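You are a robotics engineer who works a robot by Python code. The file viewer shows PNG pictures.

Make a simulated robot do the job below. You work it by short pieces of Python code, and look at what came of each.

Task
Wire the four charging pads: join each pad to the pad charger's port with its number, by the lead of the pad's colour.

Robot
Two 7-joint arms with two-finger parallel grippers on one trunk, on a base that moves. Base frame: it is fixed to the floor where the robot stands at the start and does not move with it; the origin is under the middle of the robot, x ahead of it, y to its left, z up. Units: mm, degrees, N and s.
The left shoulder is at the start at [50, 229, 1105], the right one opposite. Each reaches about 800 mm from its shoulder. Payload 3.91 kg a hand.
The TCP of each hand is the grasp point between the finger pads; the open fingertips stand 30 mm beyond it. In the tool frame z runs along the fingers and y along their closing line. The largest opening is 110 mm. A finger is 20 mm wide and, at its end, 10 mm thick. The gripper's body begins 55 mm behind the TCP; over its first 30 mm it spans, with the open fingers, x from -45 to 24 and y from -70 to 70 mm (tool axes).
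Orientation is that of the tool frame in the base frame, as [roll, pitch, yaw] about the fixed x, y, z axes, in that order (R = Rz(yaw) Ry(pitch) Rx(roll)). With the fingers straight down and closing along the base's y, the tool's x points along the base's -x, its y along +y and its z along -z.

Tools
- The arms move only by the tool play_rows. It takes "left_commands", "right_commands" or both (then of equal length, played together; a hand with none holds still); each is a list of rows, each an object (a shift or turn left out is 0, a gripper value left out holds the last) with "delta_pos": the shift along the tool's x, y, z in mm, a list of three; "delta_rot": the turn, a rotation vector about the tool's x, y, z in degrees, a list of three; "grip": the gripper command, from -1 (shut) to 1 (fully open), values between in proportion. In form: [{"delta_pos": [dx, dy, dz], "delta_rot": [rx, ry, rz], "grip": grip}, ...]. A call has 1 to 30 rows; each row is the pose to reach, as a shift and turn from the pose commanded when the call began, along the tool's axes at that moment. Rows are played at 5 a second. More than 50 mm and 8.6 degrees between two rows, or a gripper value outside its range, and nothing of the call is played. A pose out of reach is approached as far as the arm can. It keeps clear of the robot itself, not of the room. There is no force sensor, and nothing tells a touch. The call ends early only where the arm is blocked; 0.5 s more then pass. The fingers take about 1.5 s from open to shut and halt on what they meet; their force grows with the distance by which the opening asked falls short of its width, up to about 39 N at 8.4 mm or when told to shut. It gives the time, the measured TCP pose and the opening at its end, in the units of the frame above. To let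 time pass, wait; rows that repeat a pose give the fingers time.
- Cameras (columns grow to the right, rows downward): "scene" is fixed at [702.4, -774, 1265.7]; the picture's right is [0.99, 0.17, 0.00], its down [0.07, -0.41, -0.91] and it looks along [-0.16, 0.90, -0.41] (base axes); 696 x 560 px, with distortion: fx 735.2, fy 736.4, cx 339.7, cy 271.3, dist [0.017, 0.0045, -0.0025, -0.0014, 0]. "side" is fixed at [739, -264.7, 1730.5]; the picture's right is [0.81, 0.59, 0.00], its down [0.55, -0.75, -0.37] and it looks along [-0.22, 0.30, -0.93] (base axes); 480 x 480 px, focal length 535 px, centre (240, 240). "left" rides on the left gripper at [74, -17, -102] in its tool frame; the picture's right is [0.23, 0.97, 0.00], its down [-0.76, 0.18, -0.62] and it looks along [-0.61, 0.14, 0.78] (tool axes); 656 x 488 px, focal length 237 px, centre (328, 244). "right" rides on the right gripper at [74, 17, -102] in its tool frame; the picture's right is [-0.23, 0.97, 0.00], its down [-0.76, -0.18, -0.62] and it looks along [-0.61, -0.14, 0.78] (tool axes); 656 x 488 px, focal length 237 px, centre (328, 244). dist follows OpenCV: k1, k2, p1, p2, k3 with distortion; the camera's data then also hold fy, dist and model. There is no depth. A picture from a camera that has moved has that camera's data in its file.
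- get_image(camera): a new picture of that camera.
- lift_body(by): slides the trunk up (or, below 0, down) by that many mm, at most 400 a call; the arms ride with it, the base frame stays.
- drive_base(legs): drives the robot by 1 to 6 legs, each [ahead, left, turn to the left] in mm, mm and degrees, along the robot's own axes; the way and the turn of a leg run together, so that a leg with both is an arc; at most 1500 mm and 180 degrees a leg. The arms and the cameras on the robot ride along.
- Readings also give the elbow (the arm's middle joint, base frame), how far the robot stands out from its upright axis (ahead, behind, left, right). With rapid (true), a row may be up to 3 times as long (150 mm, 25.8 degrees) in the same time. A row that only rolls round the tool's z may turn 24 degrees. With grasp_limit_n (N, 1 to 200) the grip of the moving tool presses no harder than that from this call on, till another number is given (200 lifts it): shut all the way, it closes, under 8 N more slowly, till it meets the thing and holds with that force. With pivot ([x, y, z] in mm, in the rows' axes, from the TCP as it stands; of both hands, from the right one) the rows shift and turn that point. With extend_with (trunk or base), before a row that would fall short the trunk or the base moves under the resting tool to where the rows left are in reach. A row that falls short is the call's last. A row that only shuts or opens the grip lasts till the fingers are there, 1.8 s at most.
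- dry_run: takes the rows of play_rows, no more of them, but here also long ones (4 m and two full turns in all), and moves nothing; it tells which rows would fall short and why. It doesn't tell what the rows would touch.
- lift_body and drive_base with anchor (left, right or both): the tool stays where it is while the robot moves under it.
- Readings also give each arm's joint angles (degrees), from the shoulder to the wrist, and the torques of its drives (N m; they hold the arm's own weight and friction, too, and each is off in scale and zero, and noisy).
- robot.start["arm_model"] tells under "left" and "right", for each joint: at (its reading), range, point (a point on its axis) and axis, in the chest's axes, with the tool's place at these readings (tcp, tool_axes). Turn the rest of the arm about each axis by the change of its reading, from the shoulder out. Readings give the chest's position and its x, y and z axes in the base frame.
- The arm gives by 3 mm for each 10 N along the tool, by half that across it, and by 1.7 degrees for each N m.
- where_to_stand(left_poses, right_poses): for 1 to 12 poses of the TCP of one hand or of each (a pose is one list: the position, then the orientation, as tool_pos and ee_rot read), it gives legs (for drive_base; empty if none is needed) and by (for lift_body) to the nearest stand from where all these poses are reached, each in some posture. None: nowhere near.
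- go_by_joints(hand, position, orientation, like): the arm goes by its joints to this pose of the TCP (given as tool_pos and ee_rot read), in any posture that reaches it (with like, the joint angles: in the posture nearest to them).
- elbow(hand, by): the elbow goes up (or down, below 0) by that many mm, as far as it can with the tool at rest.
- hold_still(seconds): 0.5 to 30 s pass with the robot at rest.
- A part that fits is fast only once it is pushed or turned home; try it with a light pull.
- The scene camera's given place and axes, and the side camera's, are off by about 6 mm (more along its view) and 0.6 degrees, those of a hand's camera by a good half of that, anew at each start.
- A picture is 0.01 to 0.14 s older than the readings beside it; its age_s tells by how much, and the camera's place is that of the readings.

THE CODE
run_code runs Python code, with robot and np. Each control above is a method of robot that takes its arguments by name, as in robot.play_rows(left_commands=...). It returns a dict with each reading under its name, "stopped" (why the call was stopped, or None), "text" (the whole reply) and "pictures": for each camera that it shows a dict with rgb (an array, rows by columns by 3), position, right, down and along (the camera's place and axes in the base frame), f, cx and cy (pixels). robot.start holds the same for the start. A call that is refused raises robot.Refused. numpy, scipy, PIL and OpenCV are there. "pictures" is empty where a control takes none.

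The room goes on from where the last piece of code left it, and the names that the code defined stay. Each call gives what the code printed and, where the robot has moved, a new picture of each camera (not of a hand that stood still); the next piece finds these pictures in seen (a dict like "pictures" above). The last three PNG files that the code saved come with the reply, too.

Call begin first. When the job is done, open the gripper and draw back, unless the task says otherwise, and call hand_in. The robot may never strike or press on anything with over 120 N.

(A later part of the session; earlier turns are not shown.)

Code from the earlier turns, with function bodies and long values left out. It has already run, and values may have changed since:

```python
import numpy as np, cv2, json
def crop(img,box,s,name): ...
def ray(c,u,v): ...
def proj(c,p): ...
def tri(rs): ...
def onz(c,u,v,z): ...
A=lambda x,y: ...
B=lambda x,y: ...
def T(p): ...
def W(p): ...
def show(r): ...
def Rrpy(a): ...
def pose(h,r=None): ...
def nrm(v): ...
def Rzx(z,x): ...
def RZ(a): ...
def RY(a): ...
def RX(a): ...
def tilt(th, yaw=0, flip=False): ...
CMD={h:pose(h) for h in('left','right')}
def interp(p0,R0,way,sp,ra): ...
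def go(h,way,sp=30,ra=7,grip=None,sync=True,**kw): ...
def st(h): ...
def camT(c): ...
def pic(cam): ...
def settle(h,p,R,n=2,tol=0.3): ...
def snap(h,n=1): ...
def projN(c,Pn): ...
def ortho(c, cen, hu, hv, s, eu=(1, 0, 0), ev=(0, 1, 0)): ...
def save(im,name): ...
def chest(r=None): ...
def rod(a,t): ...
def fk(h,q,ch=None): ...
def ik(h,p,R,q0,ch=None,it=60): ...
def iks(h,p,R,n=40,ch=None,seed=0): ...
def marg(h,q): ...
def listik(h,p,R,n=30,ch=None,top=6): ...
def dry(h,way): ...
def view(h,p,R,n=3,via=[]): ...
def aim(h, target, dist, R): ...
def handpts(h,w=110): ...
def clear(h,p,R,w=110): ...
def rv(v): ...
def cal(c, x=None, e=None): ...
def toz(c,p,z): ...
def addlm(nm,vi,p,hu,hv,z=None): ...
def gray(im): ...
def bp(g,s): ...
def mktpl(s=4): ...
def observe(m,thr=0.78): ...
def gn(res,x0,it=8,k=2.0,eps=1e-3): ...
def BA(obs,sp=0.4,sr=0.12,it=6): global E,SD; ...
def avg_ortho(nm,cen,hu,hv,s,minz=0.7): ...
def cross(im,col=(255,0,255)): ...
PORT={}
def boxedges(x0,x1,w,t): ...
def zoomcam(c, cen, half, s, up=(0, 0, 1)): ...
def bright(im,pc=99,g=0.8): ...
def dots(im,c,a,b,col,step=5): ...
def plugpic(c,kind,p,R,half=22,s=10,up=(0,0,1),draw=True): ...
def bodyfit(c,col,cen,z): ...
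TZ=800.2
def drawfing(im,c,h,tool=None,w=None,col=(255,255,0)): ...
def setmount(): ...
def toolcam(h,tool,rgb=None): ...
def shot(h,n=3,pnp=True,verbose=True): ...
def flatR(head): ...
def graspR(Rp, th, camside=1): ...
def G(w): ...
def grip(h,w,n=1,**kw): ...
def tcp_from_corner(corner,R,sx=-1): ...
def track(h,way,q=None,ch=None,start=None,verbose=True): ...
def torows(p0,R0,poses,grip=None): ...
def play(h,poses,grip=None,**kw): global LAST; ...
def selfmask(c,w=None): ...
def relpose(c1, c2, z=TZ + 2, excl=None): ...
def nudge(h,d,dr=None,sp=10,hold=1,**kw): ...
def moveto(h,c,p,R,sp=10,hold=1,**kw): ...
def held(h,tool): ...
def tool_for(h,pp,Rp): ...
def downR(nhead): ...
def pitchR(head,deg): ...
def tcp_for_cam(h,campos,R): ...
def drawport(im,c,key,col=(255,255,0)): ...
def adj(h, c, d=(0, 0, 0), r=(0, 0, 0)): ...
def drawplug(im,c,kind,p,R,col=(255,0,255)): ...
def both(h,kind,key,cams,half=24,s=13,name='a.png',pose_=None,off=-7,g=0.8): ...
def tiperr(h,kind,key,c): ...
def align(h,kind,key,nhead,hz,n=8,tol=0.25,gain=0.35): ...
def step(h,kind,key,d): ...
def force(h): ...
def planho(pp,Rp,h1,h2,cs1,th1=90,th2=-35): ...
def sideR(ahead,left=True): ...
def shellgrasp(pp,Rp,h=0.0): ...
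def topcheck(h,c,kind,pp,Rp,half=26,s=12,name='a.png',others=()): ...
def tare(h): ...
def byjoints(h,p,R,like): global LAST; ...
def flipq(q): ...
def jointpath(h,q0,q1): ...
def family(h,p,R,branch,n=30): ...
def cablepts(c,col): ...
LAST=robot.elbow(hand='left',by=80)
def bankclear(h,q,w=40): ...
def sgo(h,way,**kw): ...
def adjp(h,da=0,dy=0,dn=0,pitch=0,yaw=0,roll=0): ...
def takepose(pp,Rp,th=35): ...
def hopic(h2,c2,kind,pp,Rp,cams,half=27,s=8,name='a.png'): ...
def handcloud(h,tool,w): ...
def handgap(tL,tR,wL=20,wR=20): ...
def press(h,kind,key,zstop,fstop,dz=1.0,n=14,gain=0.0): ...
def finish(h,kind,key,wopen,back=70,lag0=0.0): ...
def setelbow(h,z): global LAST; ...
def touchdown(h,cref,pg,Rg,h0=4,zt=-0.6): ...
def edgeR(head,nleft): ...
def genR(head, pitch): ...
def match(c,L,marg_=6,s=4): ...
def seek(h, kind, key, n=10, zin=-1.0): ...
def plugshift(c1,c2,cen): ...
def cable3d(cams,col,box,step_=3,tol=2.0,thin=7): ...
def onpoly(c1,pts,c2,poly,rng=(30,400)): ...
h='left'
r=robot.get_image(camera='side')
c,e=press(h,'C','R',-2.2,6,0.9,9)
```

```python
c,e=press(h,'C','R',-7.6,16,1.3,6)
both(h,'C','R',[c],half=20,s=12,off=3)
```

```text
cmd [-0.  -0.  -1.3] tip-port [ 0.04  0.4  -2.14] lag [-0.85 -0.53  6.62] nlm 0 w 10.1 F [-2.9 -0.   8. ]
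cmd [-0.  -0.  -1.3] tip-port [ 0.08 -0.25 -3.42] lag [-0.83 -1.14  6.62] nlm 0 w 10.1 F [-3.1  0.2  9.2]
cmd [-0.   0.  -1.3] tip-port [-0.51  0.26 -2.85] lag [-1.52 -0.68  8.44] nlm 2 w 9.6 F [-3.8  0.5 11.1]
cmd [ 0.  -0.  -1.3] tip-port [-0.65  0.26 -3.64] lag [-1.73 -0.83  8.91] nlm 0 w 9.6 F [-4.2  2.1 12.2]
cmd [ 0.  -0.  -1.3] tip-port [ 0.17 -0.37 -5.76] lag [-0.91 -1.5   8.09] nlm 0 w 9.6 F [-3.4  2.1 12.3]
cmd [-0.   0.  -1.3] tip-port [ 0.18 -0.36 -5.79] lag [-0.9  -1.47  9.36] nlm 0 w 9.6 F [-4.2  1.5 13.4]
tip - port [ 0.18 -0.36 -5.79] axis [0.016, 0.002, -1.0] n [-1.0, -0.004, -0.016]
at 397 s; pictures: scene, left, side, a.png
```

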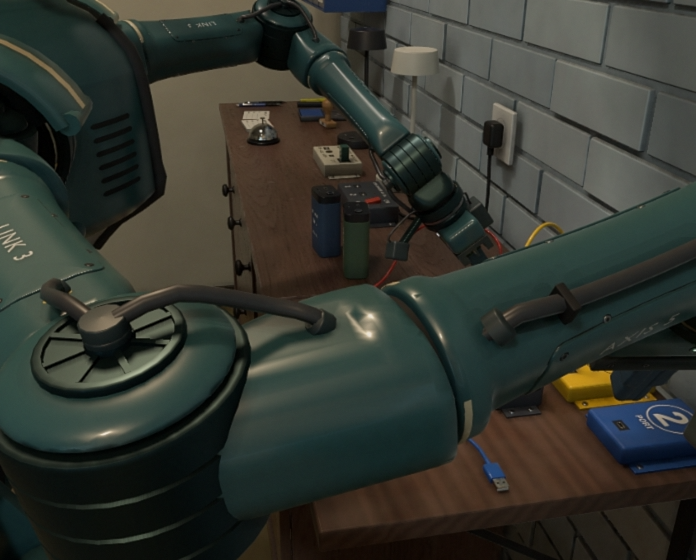

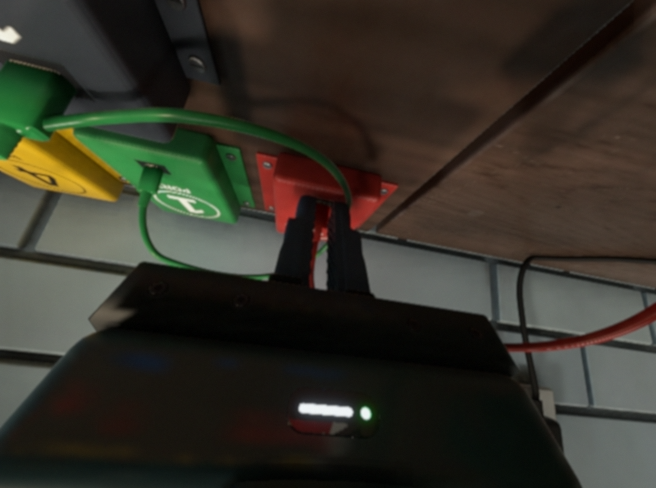

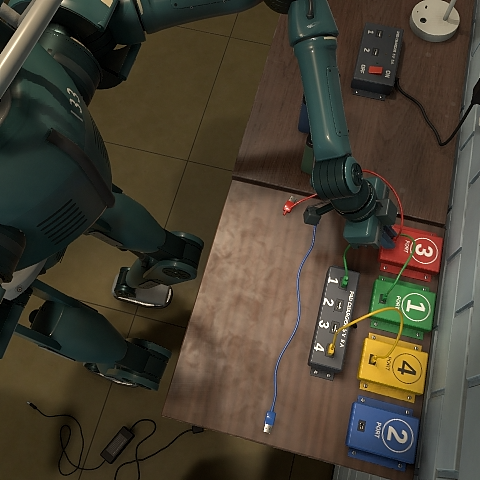

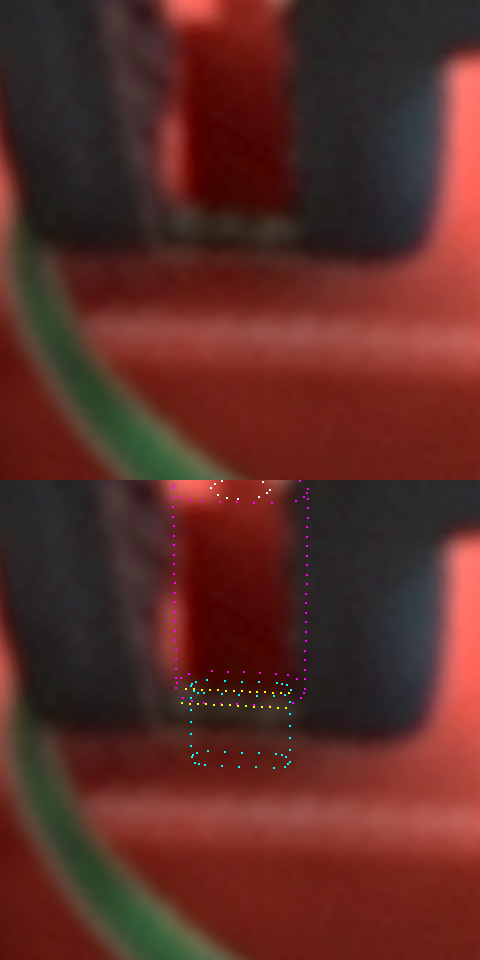

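```python
def padshift(c1,c2,cen,half=14):
    a,b=[zoomcam(dict(c1,rgb=c['rgb']),cen,half,6)['rgb'].astype(np.float32).mean(2) for c in(c1,c2)]
    Wm=np.eye(2,3,dtype=np.float32);cv2.findTransformECC(a,b,Wm,cv2.MOTION_TRANSLATION);return Wm[:,2]/6
c0=c
cenp=onz(c0,268,163,802) if False else None
o,d=ray(c0,268,165);t=(803-o[2])/d[2];cenp=o+t*d;print(cenp)
for i in range(5):
    c,e=step(h,'C','R',[0,0,-1.3]);print('   pad shift',padshift(c0,c,cenp))
    if force(h)[2]>17.5: break
both(h,'C','R',[c],half=20,s=12,off=3)
```

```text
[ 771.08 -141.84  803.  ]
cmd [ 0.   0.  -1.3] tip-port [ 0.6  -0.91 -5.93] lag [-0.64 -1.97 10.43] nlm 0 w 9.6 F [-2.7  1.2 15.5]
   pad shift [-0.02 -0.02]
cmd [ 0.   0.  -1.3] tip-port [ 0.64 -0.92 -6.07] lag [-0.62 -2.03 11.57] nlm 0 w 9.6 F [-4.9  1.5 17.8]
   pad shift [ 0.01 -0.2 ]
tip - port [ 0.64 -0.92 -6.07] axis [0.02, 0.002, -1.0] n [-1.0, -0.003, -0.02]
at 398 s; pictures: scene, side, a.png
```

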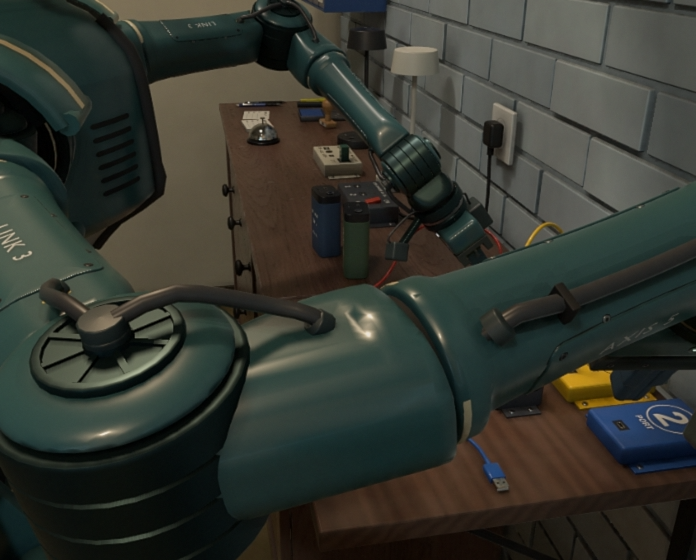

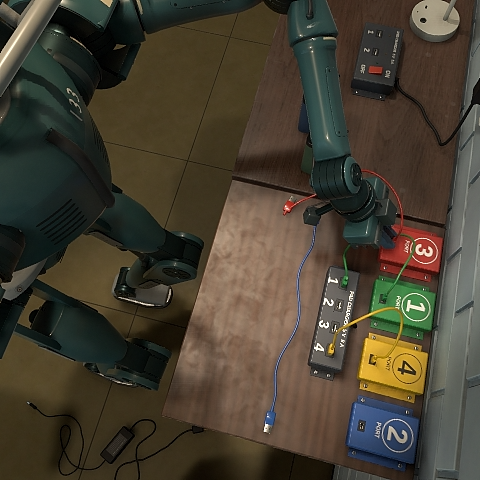

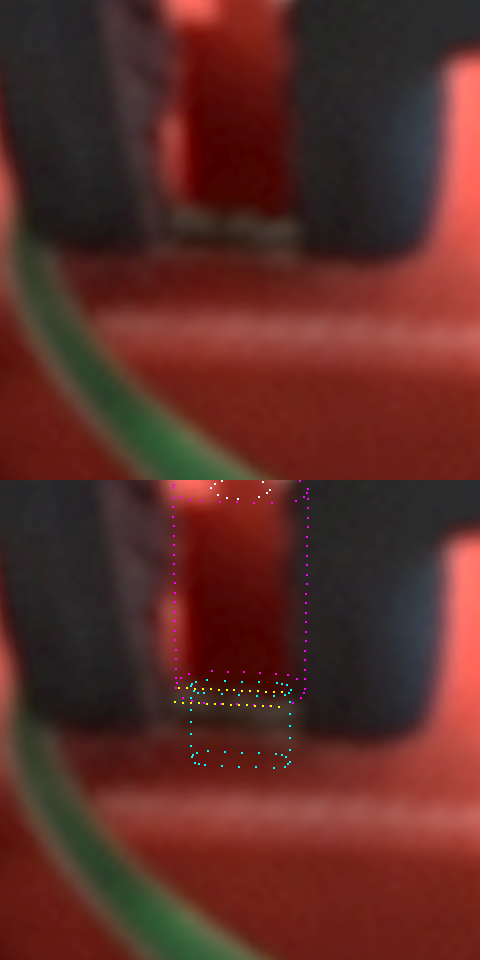

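```python
lag=(c['tool'][0]-CMD[h][0])[2]-0.9
c1,e=step(h,'C','R',[0,0,lag*0.6]);c1,e=step(h,'C','R',[0,0,lag*0.4]);print(padshift(c0,c1,cenp))
c2,e2=step(h,'C','R',[0,0,2.2]);print('pull',padshift(c0,c2,cenp))
c3,e3=step(h,'C','R',[0,0,1.2]);print('pull',padshift(c0,c3,cenp))
both(h,'C','R',[c1,c3],half=20,s=10,off=3)
```

```text
cmd [0.  0.  6.4] tip-port [-0.78 -0.66 -5.6 ] lag [-1.61 -1.8   5.88] nlm 0 w 9.6 F [-1.5  1.7  6.6]
cmd [0.   0.   4.27] tip-port [ 0.06  0.02 -6.29] lag [-0.6  -1.12  1.03] nlm 0 w 9.6 F [1.  0.5 0.5]
[ 0.02 -0.24]
cmd [0.  0.  2.2] tip-port [-0.72 -0.45 -5.37] lag [-1.24 -1.58 -0.18] nlm 0 w 9.6 F [ 2.2  0.9 -4.2]
pull [ 0.06 -0.26]
cmd [0.  0.  1.2] tip-port [ 0.02 -0.62 -5.51] lag [-0.4  -1.74 -1.45] nlm 0 w 9.6 F [ 1.2  1.9 -7.4]
pull [ 0.12 -0.16]
tip - port [ 0.06  0.02 -6.29] axis [0.005, 0.002, -1.0] n [-1.0, -0.004, -0.005]
at 400 s; pictures: scene, side, a.png
```

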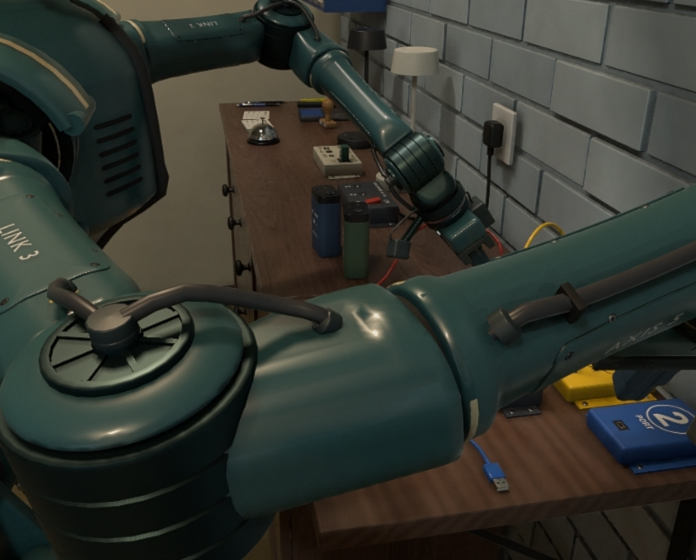

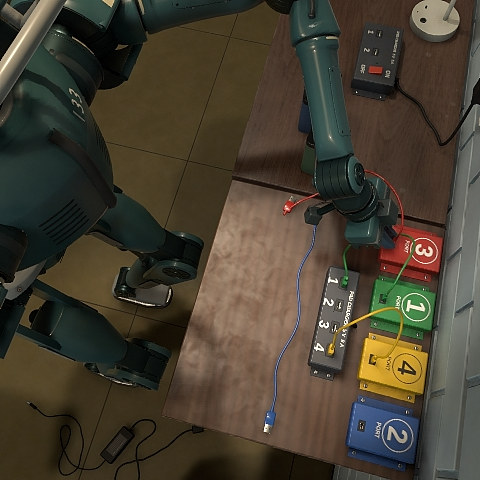

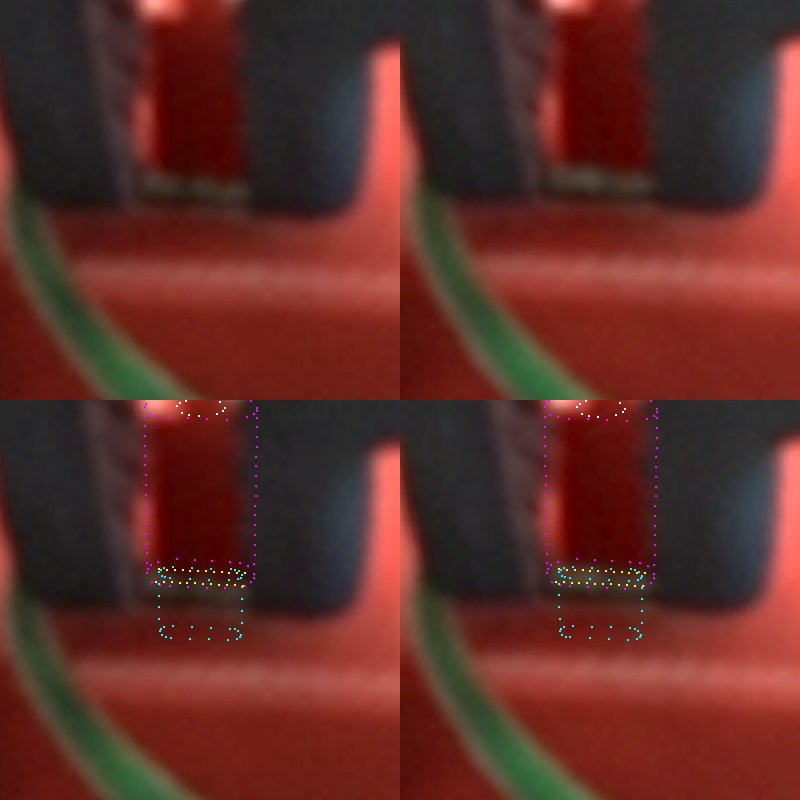

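```python
nudge(h,[0,0,-3.0]);grip(h,20,2)
nudge(h,CMD[h][1]@[0,0,-20],sp=5);nudge(h,CMD[h][1]@[0,0,-60],sp=10)
c=shot(h,3)
z=zoomcam(c,PORT['R']+[0,0,10],30,10);save(bright(z['rgb'],99.5),'a.png')
r=robot.get_image(camera='side');crop(r['pictures']['side']['rgb'],(260,130,460,330),4,'b.png')
st(h)
```

```text
left pnp n 5 med px 0.03 corr [ 1.04 -0.   -0.17 -0.06  0.02 -0.13] sd [0.1  0.14 0.16]
left tool [ 705.41 -100.57  921.49] vs cmd [ 0.58 -0.85  2.64] [-0.08 -0.42  0.29]
left p [704.22 -99.7  921.  ] err [-0.61  0.02  2.15] rot err [ 0.  -0.4  0.4] w 19.7 q [104.6, 35.7, -117.6, 109.7, -123.2, 61.5, -92.2] elb [ 483.24  157.06 1183.7 ]
at 404 s; pictures: scene, left, side, a.png, b.png
```

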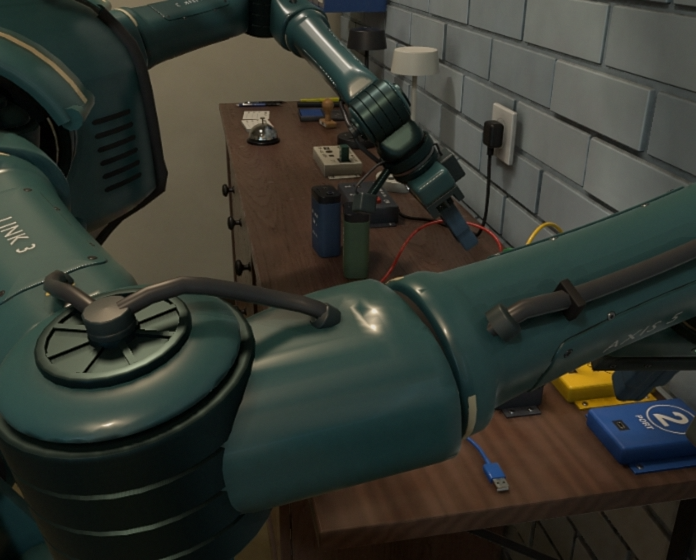

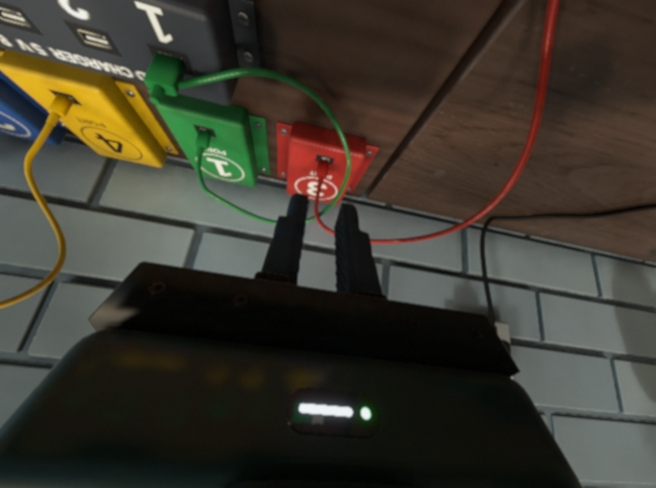

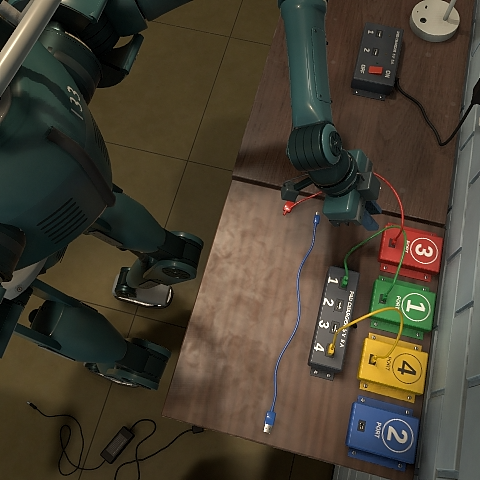

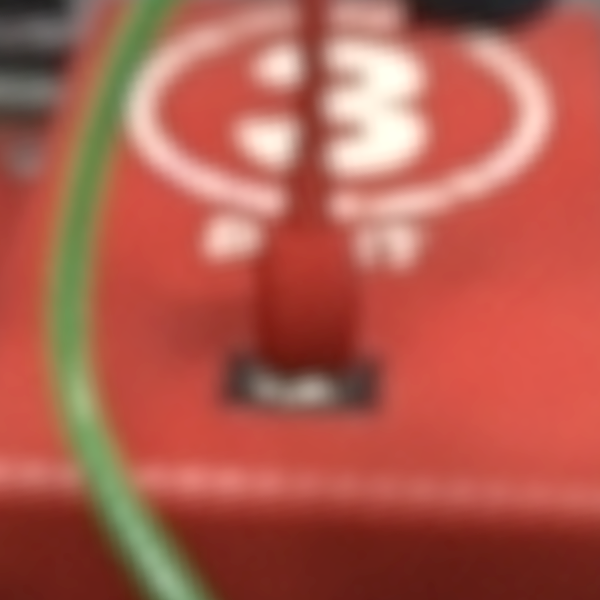

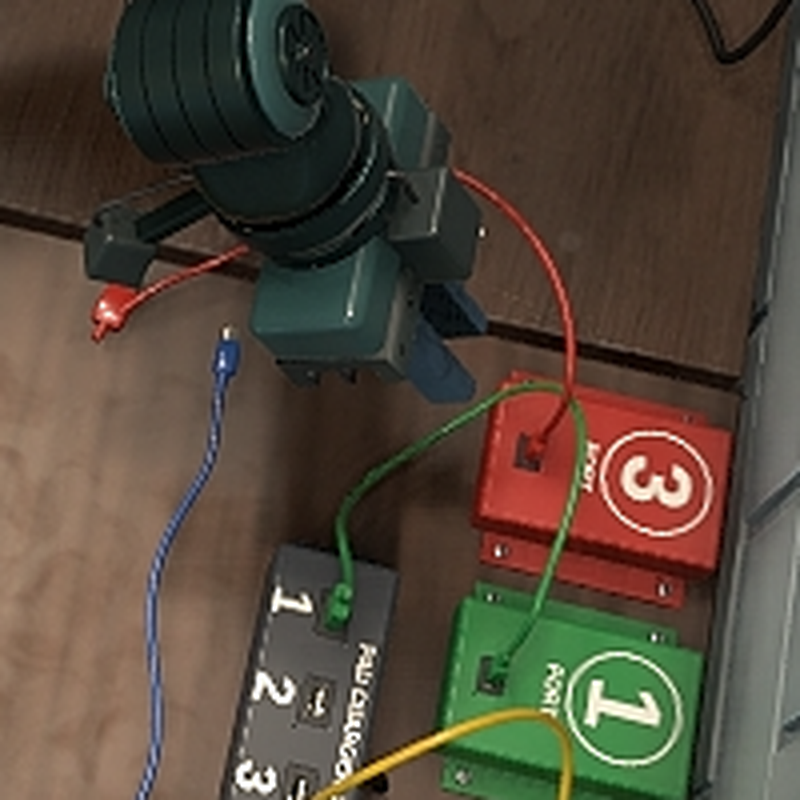

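```python
way=[((680,-105,950),tilt(25,0)),((615,-95,900),tilt(0,0))]
track(h,way)
sgo(h,way,sp=25)
st(h)
cL=shot(h,3)
save(np.hstack([cross(bright(ortho(cL,(575,-55,804),45,45,7),99.7)),bright(zoomcam(cL,(575,-55,804),45,7)['rgb'],99.7)]),'a.png')
```

```text
[ 109.   36. -115.  109. -105.   66. -102.] e 0.0 elbow [ 478.  156. 1207.]
   [ 104.   36. -115.  106.  -83.   72. -114.] e 0.0 elbow [ 483.  159. 1182.]
  worst (30.701898213383487, array([ 107.,   36., -116.,  110., -114.,   63.,  -97.]))
left p [617.99 -92.9  900.6 ] err [2.99 2.1  0.6 ] rot err [-0.1  0.4 -0.4] w 19.7 q [104.0, 36.5, -114.3, 104.9, -82.4, 72.0, -115.1] elb [ 479.4   158.22 1180.4 ]
left pnp n 7 med px 0.02 corr [-0.64 -0.07  0.25 -0.04  0.   -0.04] sd [0.22 0.1  0.26]
left tool [616.92 -93.2  901.02] vs cmd [1.92 1.8  1.02] [-0.19  0.37 -0.41]
at 406 s; pictures: scene, left, side, a.png
```

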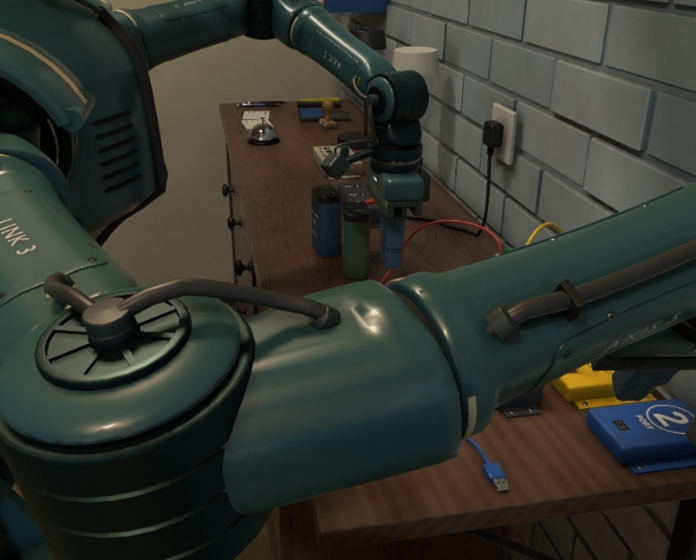

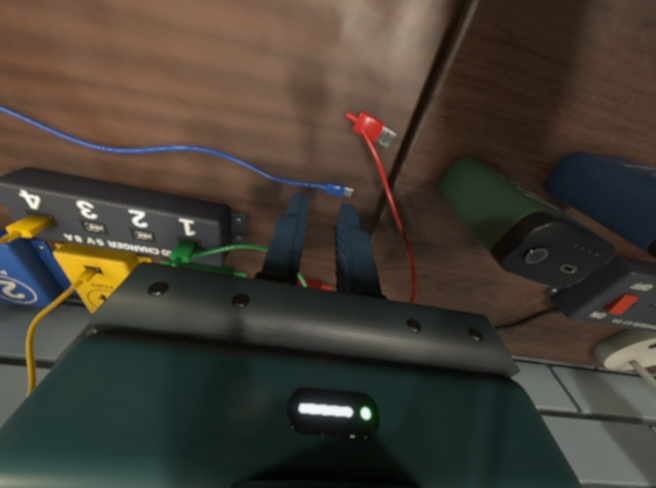

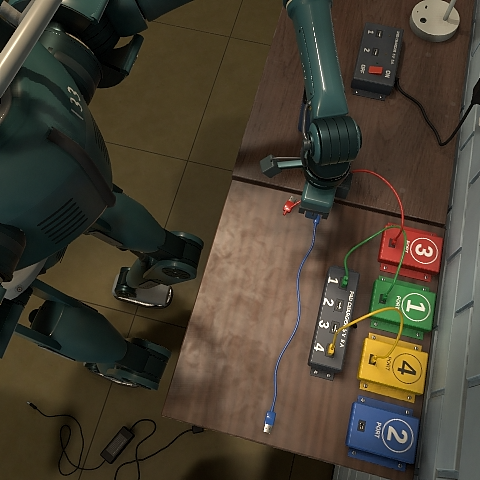

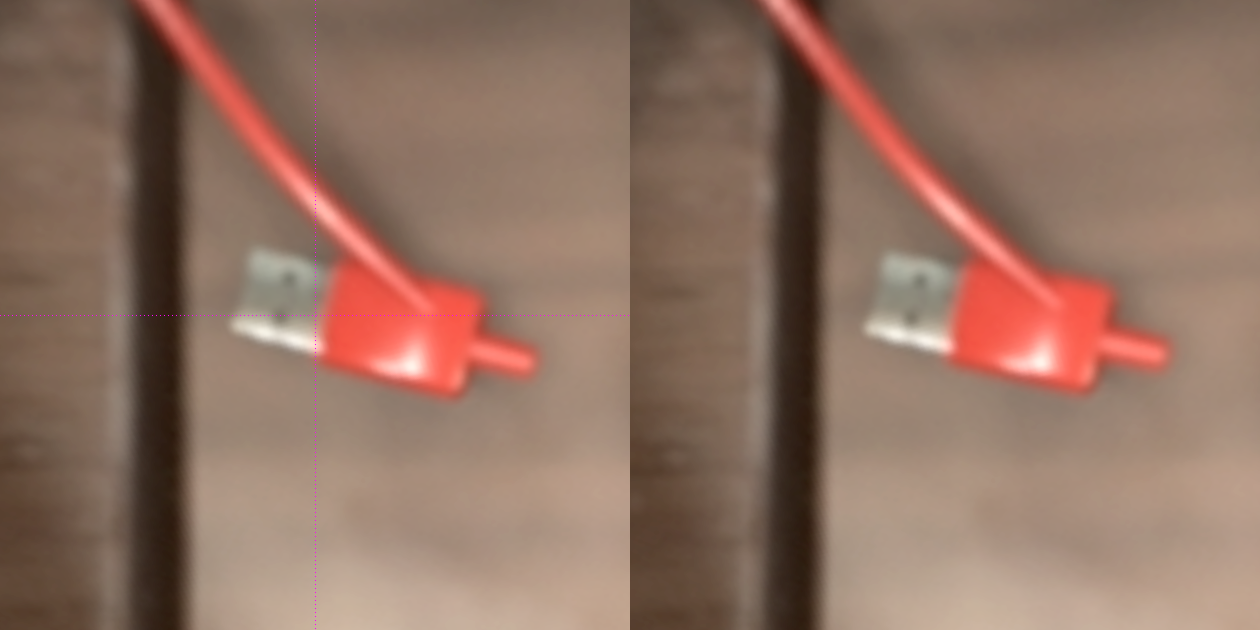

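```python
head=77
pp=np.array([576.0,-56.8,TZ+3.75]);Rp=flatR(head)
Rg=graspR(Rp,90,-1);pg=pp+Rp@[-32.6,0,-3.75]-Rg@[0,0,30]
print(pg,Rg.round(2))
way=[((590,-92,900),tilt(0,40)),(pg+[0,0,50],Rg),(pg+[0,0,22],Rg)]
q,_=track(h,way);print('bank',bankclear(h,q,20))
sgo(h,way,sp=20,grip=G(18))
st(h)
c=shot(h,3)
topcheck(h,c,'A',pp,Rp,half=45,s=7)
```

```text
[568.67 -88.56 830.2 ] [[-0.22 -0.97  0.  ]
 [-0.97  0.22  0.  ]
 [-0.    0.   -1.  ]]
   [ 106.   38. -117.  112.  -84.   70.  -70.] e 0.0 elbow [ 474.  167. 1189.]
   [ 106.   39. -120.  116.  -87.   67.  -29.] e 0.0 elbow [ 472.  172. 1185.]
   [ 103.   38. -121.  115.  -91.   65.  -28.] e 0.0 elbow [ 478.  167. 1171.]
  worst (25.55973520325368, array([ 103.,   38., -121.,  115.,  -91.,   65.,  -28.]))
bank 75.37069691043986
left p [563.79 -90.86 851.  ] err [-4.87 -2.29 -1.2 ] rot err [ 0.13 -0.34 -0.  ] w 18.4 q [103.1, 37.7, -121.9, 115.9, -91.1, 64.3, -26.9] elb [ 477.69  164.35 1170.7 ]
left tool [564.66 -91.3  851.09] vs cmd [-4.01 -2.74 -1.11] [ 0.12 -0.29 -0.02]
at 409 s; pictures: scene, left, side, a.png
```

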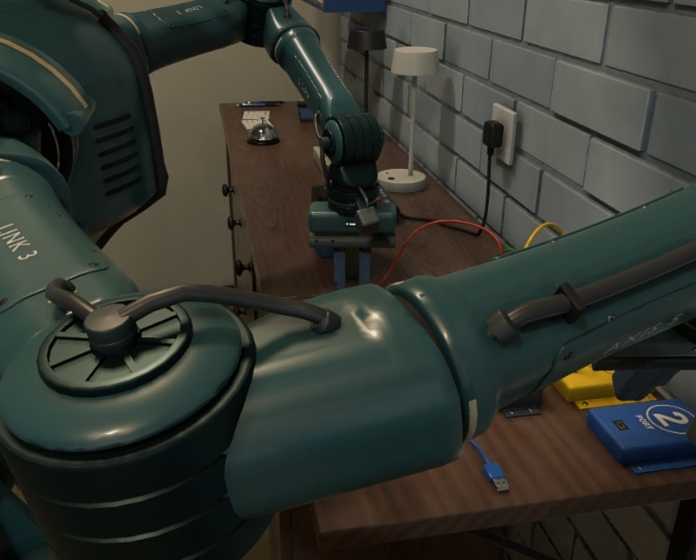

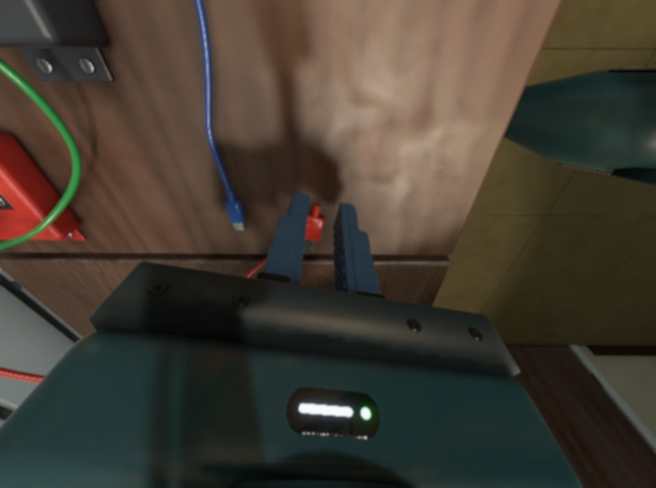

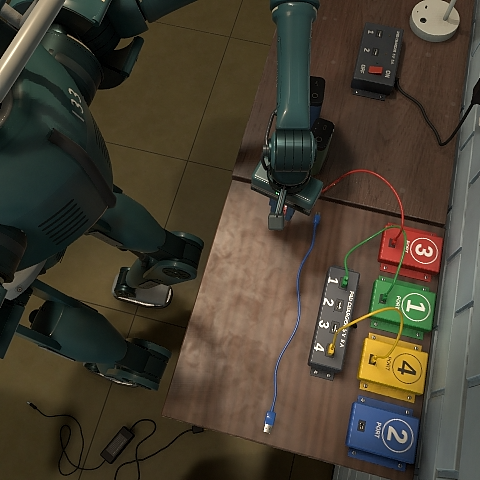

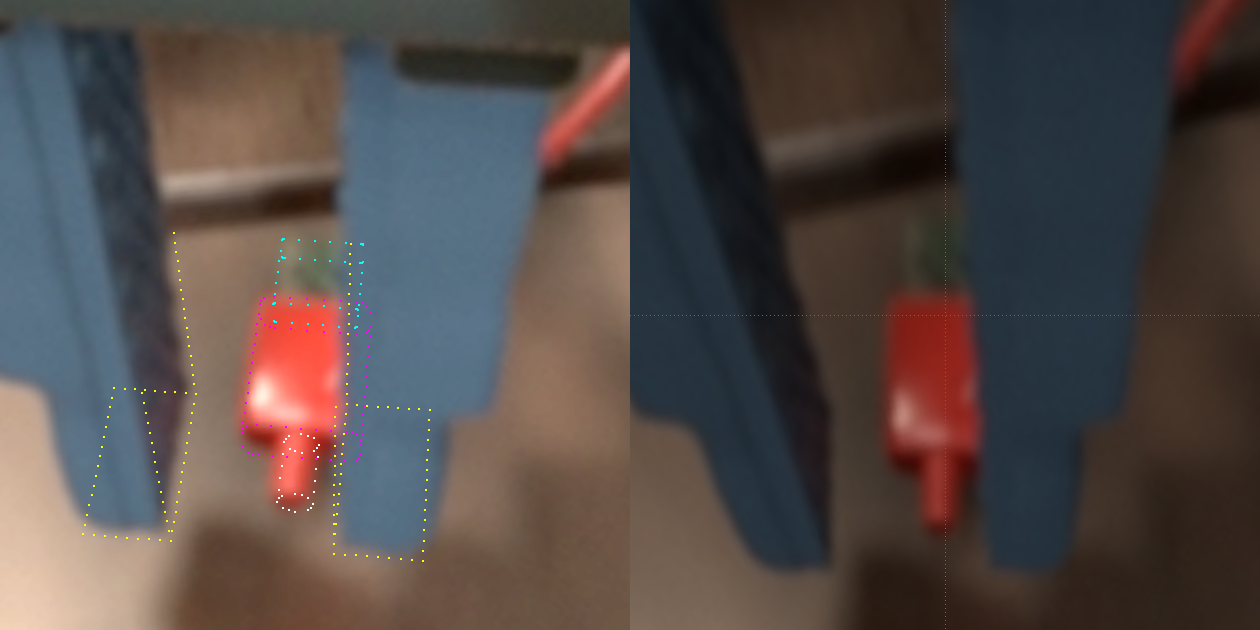

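```python
pp=pp+Rp@[0,1.0,0];pg=pp+Rp@[-33.0,0,-3.75]-Rg@[0,0,30]
cref=c
moveto(h,c,pg+[0,0,12],Rg,sp=6)
c=relpose(cref,shot(h,2,verbose=False));print(c['tool'][0]-pg,c['n'])
moveto(h,c,pg+[0,0,4],Rg,sp=6)
c=touchdown(h,cref,pg,Rg,None,0.9)
topcheck(h,c,'A',pp,Rp,half=45,s=7)
```

```text
[ 0.23 -2.61 12.52] 19
rel [1.16 2.34 3.86] z 4.13 F [-0. -0. -0.] 22 0
rel [-0.07  2.73  2.62] z 3.07 F [-0.2 -0.   0.2] 20 0
rel [0.96 1.58 1.59] z 2.18 F [-0.1 -0.1 -0.7] 19 0
rel [0.47 0.64 1.01] z 1.49 F [-0.2 -0.  -0. ] 22 0
rel [ 0.54  0.43 -0.57] z -0.18 F [-0.5  0.1  0.7] 22 0
at 413 s; pictures: scene, left, side, a.png
```

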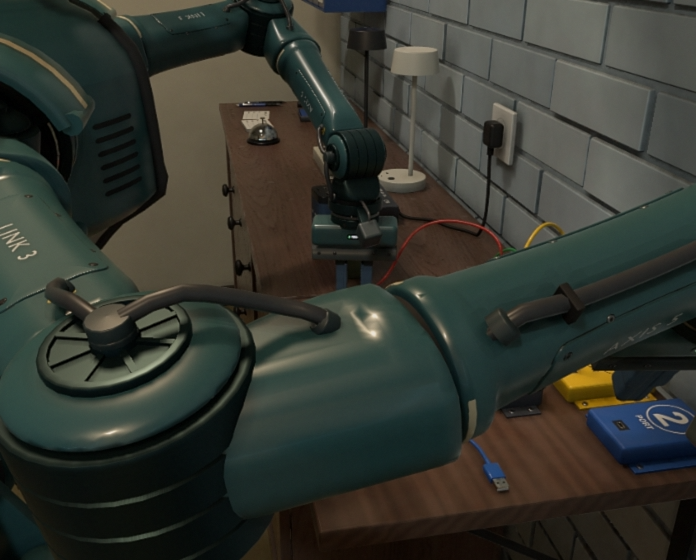

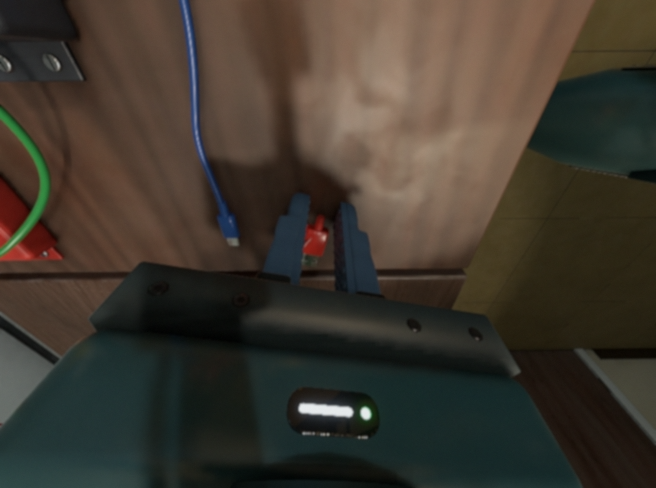

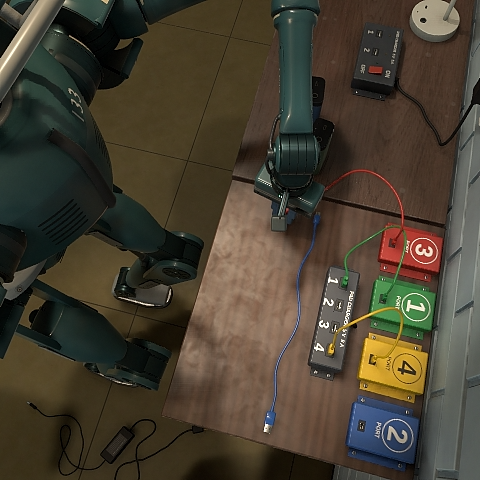

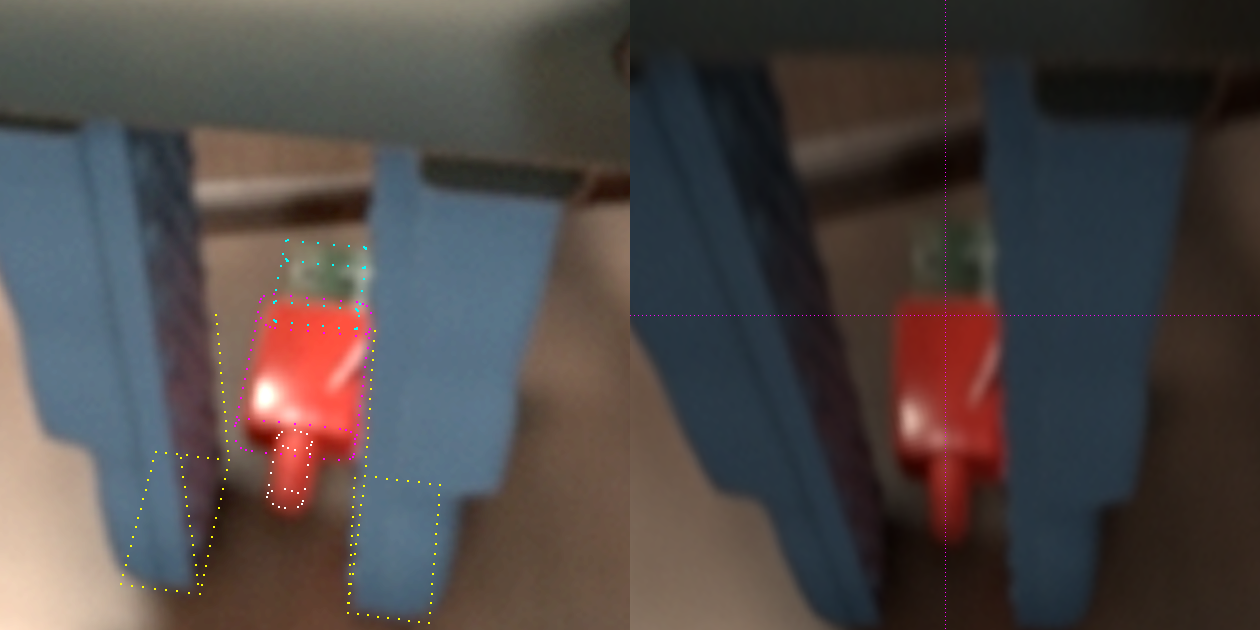

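```python
nudge(h,[0,0,-0.7]);print(force(h))
grip(h,8,1);print(LAST[h+'_width'])
grip(h,0,2);print(LAST[h+'_width'],force(h))
c=relpose(cref,shot(h,2,verbose=False));print(c['tool'][0]-pg)
topcheck(h,c,'A',pp,Rp,half=45,s=7)
```

```text
[ 0.05 -0.21 -0.6 ]
8.6
1.1 [-0.06 -0.16  0.08]
[ 0.68  0.74 -0.33]
at 415 s; pictures: scene, left, side, a.png
```

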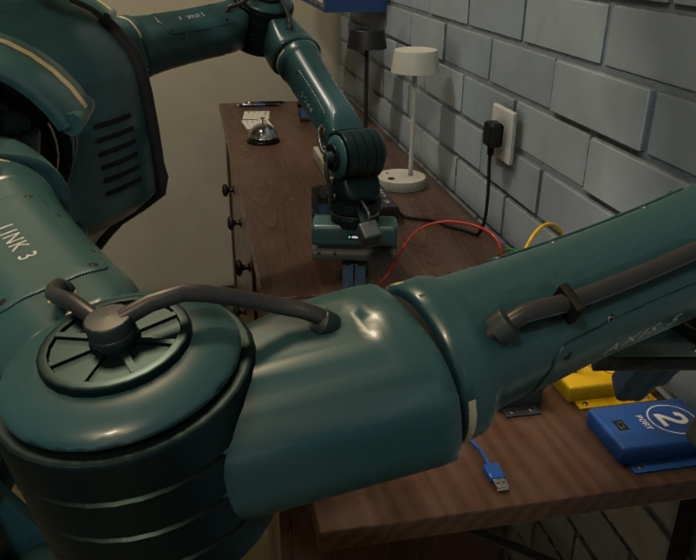

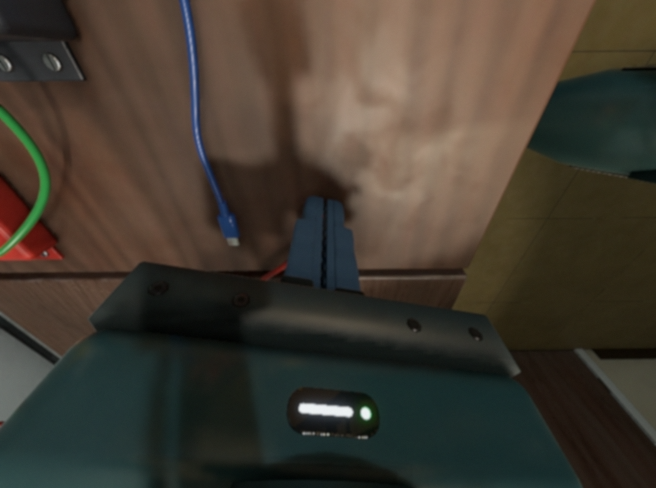

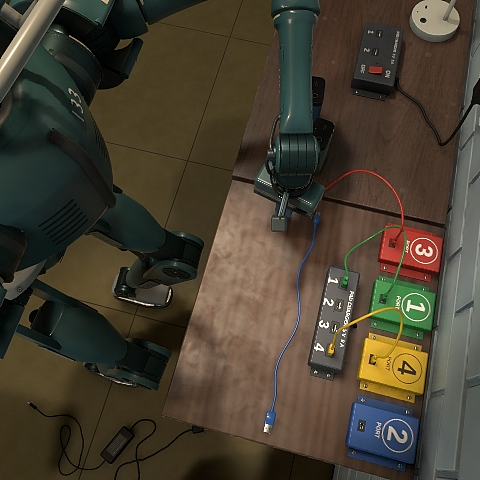

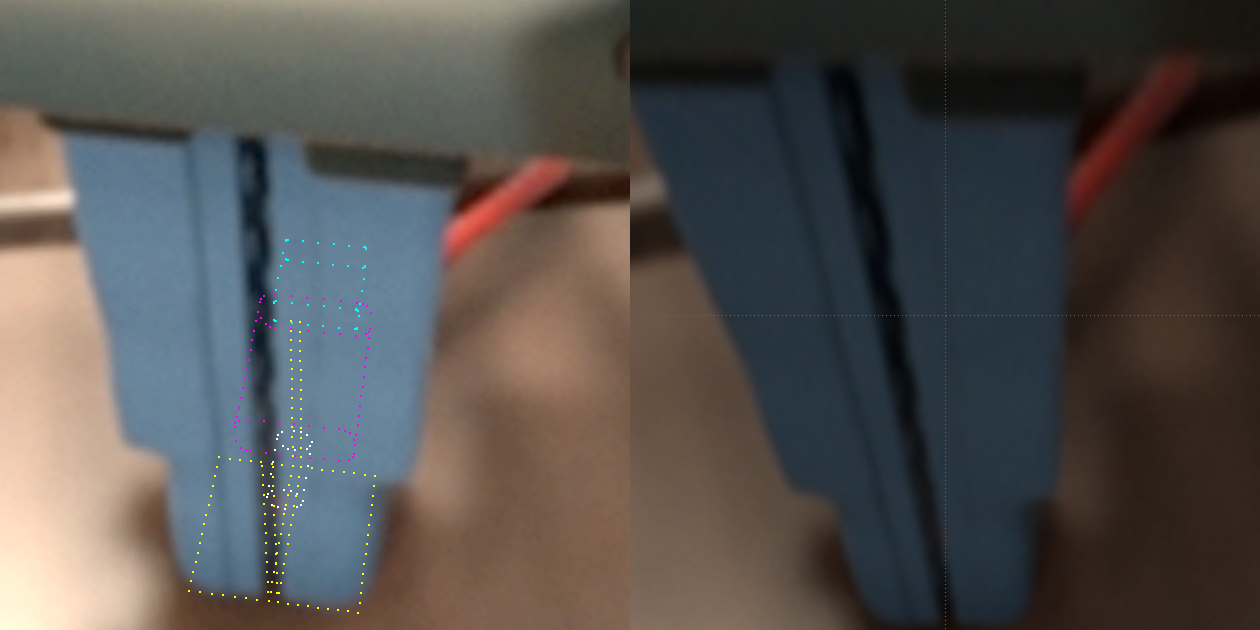

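```python
print(LAST['right_width'])
c_a=c
nudge(h,Rp@[-10,0,0]+[0,0,1.5],sp=4)
c=relpose(cref,shot(h,2,verbose=False));print(c['tool'][0]-pg)
save(np.hstack([cv2.resize(bright(x['rgb'][170:310,210:390],99.5),None,fx=3.5,fy=3.5,interpolation=cv2.INTER_CUBIC) for x in (c_a,c)]),'a.png')
```

```text
0.0
[-2.28 -8.49  0.84]
at 419 s; pictures: scene, left, side, a.png
```

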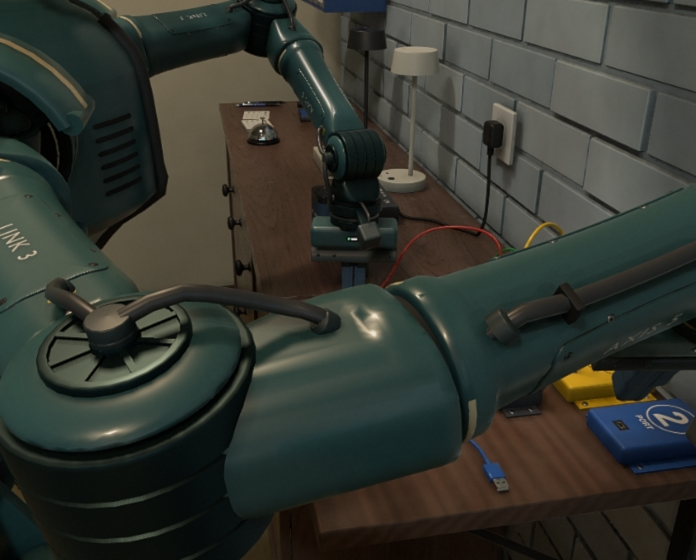

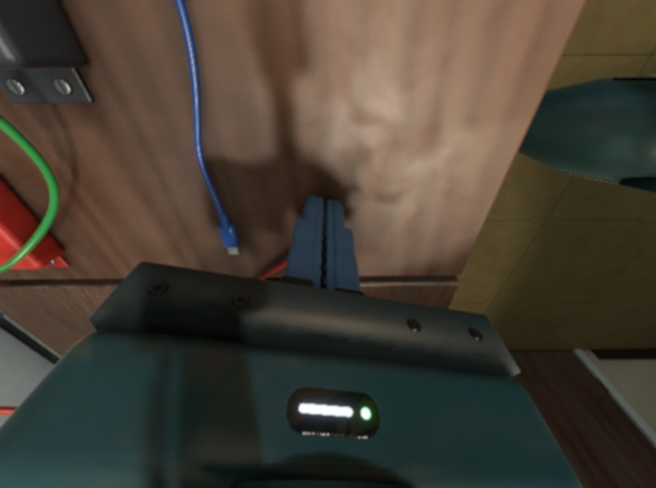

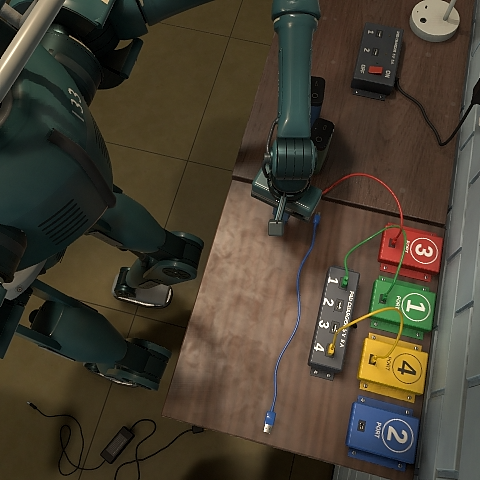

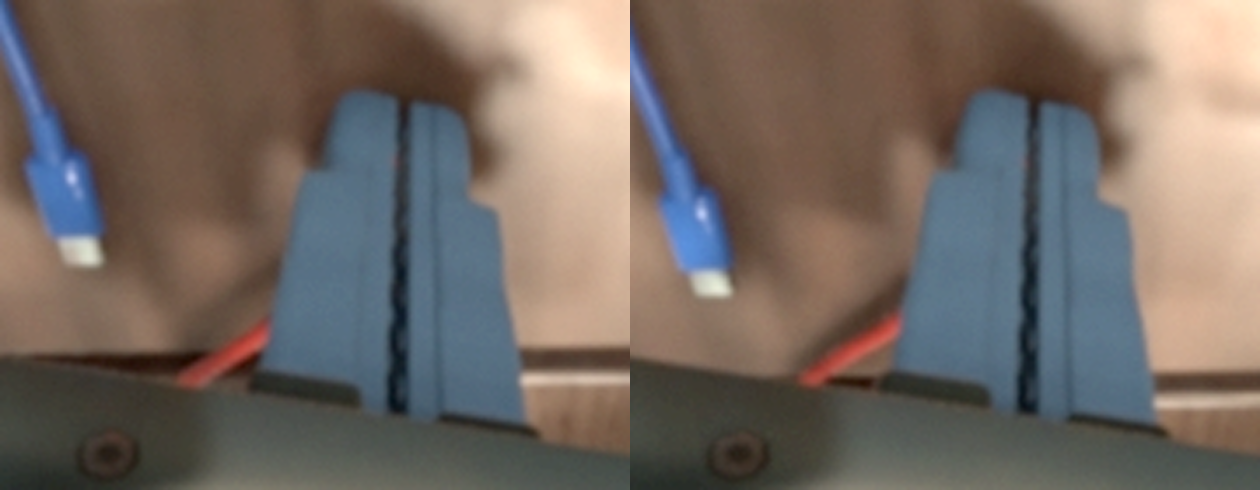

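```python
R2=graspR(flatR(127),90,-1)
p0=CMD[h][0].copy()
p2=np.array([572,-139,p0[2]+1.5])
way=[(p0+[0,0,1.5],Rg),(p2,R2)]
q,_=track(h,way);print('bank',bankclear(h,q,20))
sgo(h,way,sp=6,ra=5,sync=False)
st(h)
c=shot(h,3)
r=robot.get_image(camera='side');crop(r['pictures']['side']['rgb'],(230,130,430,330),4,'b.png')
```

```text
[ 100.   36. -122.  113.  -93.   63.  -27.] e 0.0 elbow [ 485.  159. 1161.]
   [  98.   28. -119.  109.  -91.   64.   27.] e 0.0 elbow [ 505.  123. 1156.]
  worst (24.88919375441742, array([ 100.,   36., -122.,  113.,  -93.,   63.,  -27.]))
bank 68.93403137296373
left p [ 571.39 -142.56  832.6 ] err [-0.61 -3.56 -0.79] rot err [-0.3 -0.1  0.2] w 1.1 q [98.3, 28.2, -119.2, 109.6, -91.4, 63.5, 27.6] elb [ 506.31  120.19 1155.6 ]
left tool [ 571.77 -142.57  832.51] vs cmd [-0.23 -3.57 -0.88] [-0.29 -0.06  0.22]
at 425 s; pictures: scene, left, side, b.png
```

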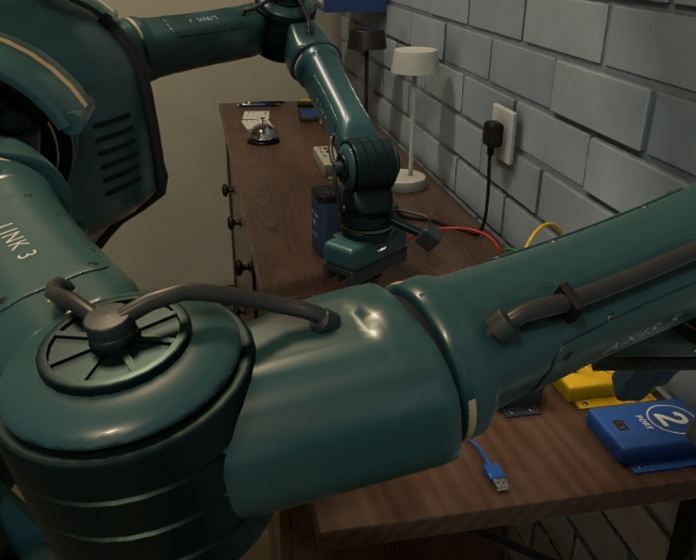

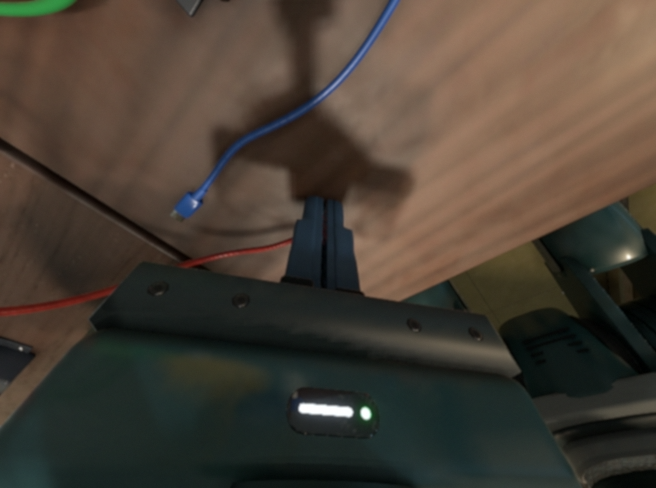

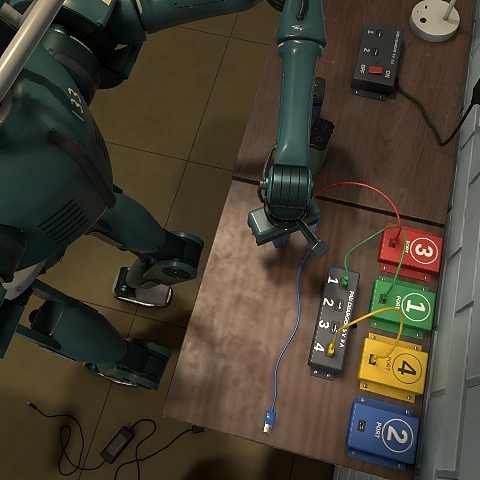

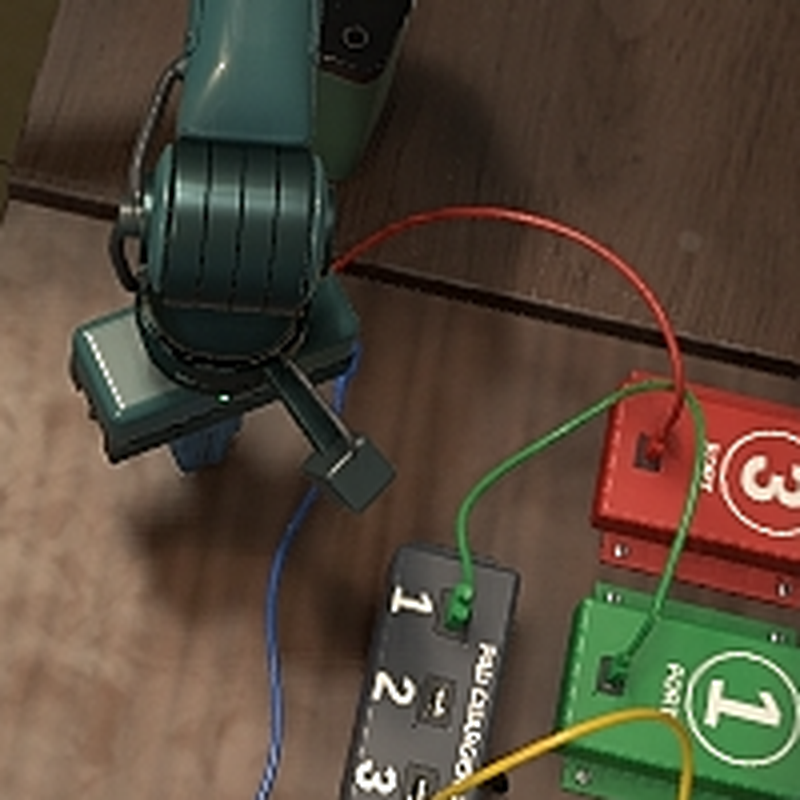

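```python
nudge(h,[0,0,-1.8],sp=3)
grip(h,12,2)
nudge(h,[0,0,25],sp=6)
c=shot(h,3)
Rp=flatR(127);pp=np.array([*(c['tool'][0][:2]+(Rp@[33,0,0])[:2]),TZ+3.75])
ps,Rs=shellgrasp(pp,Rp)
nudge(h,Rp@[30,0,0],sp=10,grip=G(24))
c=shot(h,3)
print(pp)
topcheck(h,c,'A',pp,Rp,half=45,s=7)
```

```text
left tool [ 569.95 -142.68  854.56] vs cmd [-2.05 -3.68 -2.03] [-0.3  -0.04  0.14]
left tool [ 551.19 -118.63  853.97] vs cmd [-2.76 -3.58 -2.62] [-0.26 -0.12  0.2 ]
[ 550.09 -116.32  803.95]
at 432 s; pictures: scene, left, side, a.png
```

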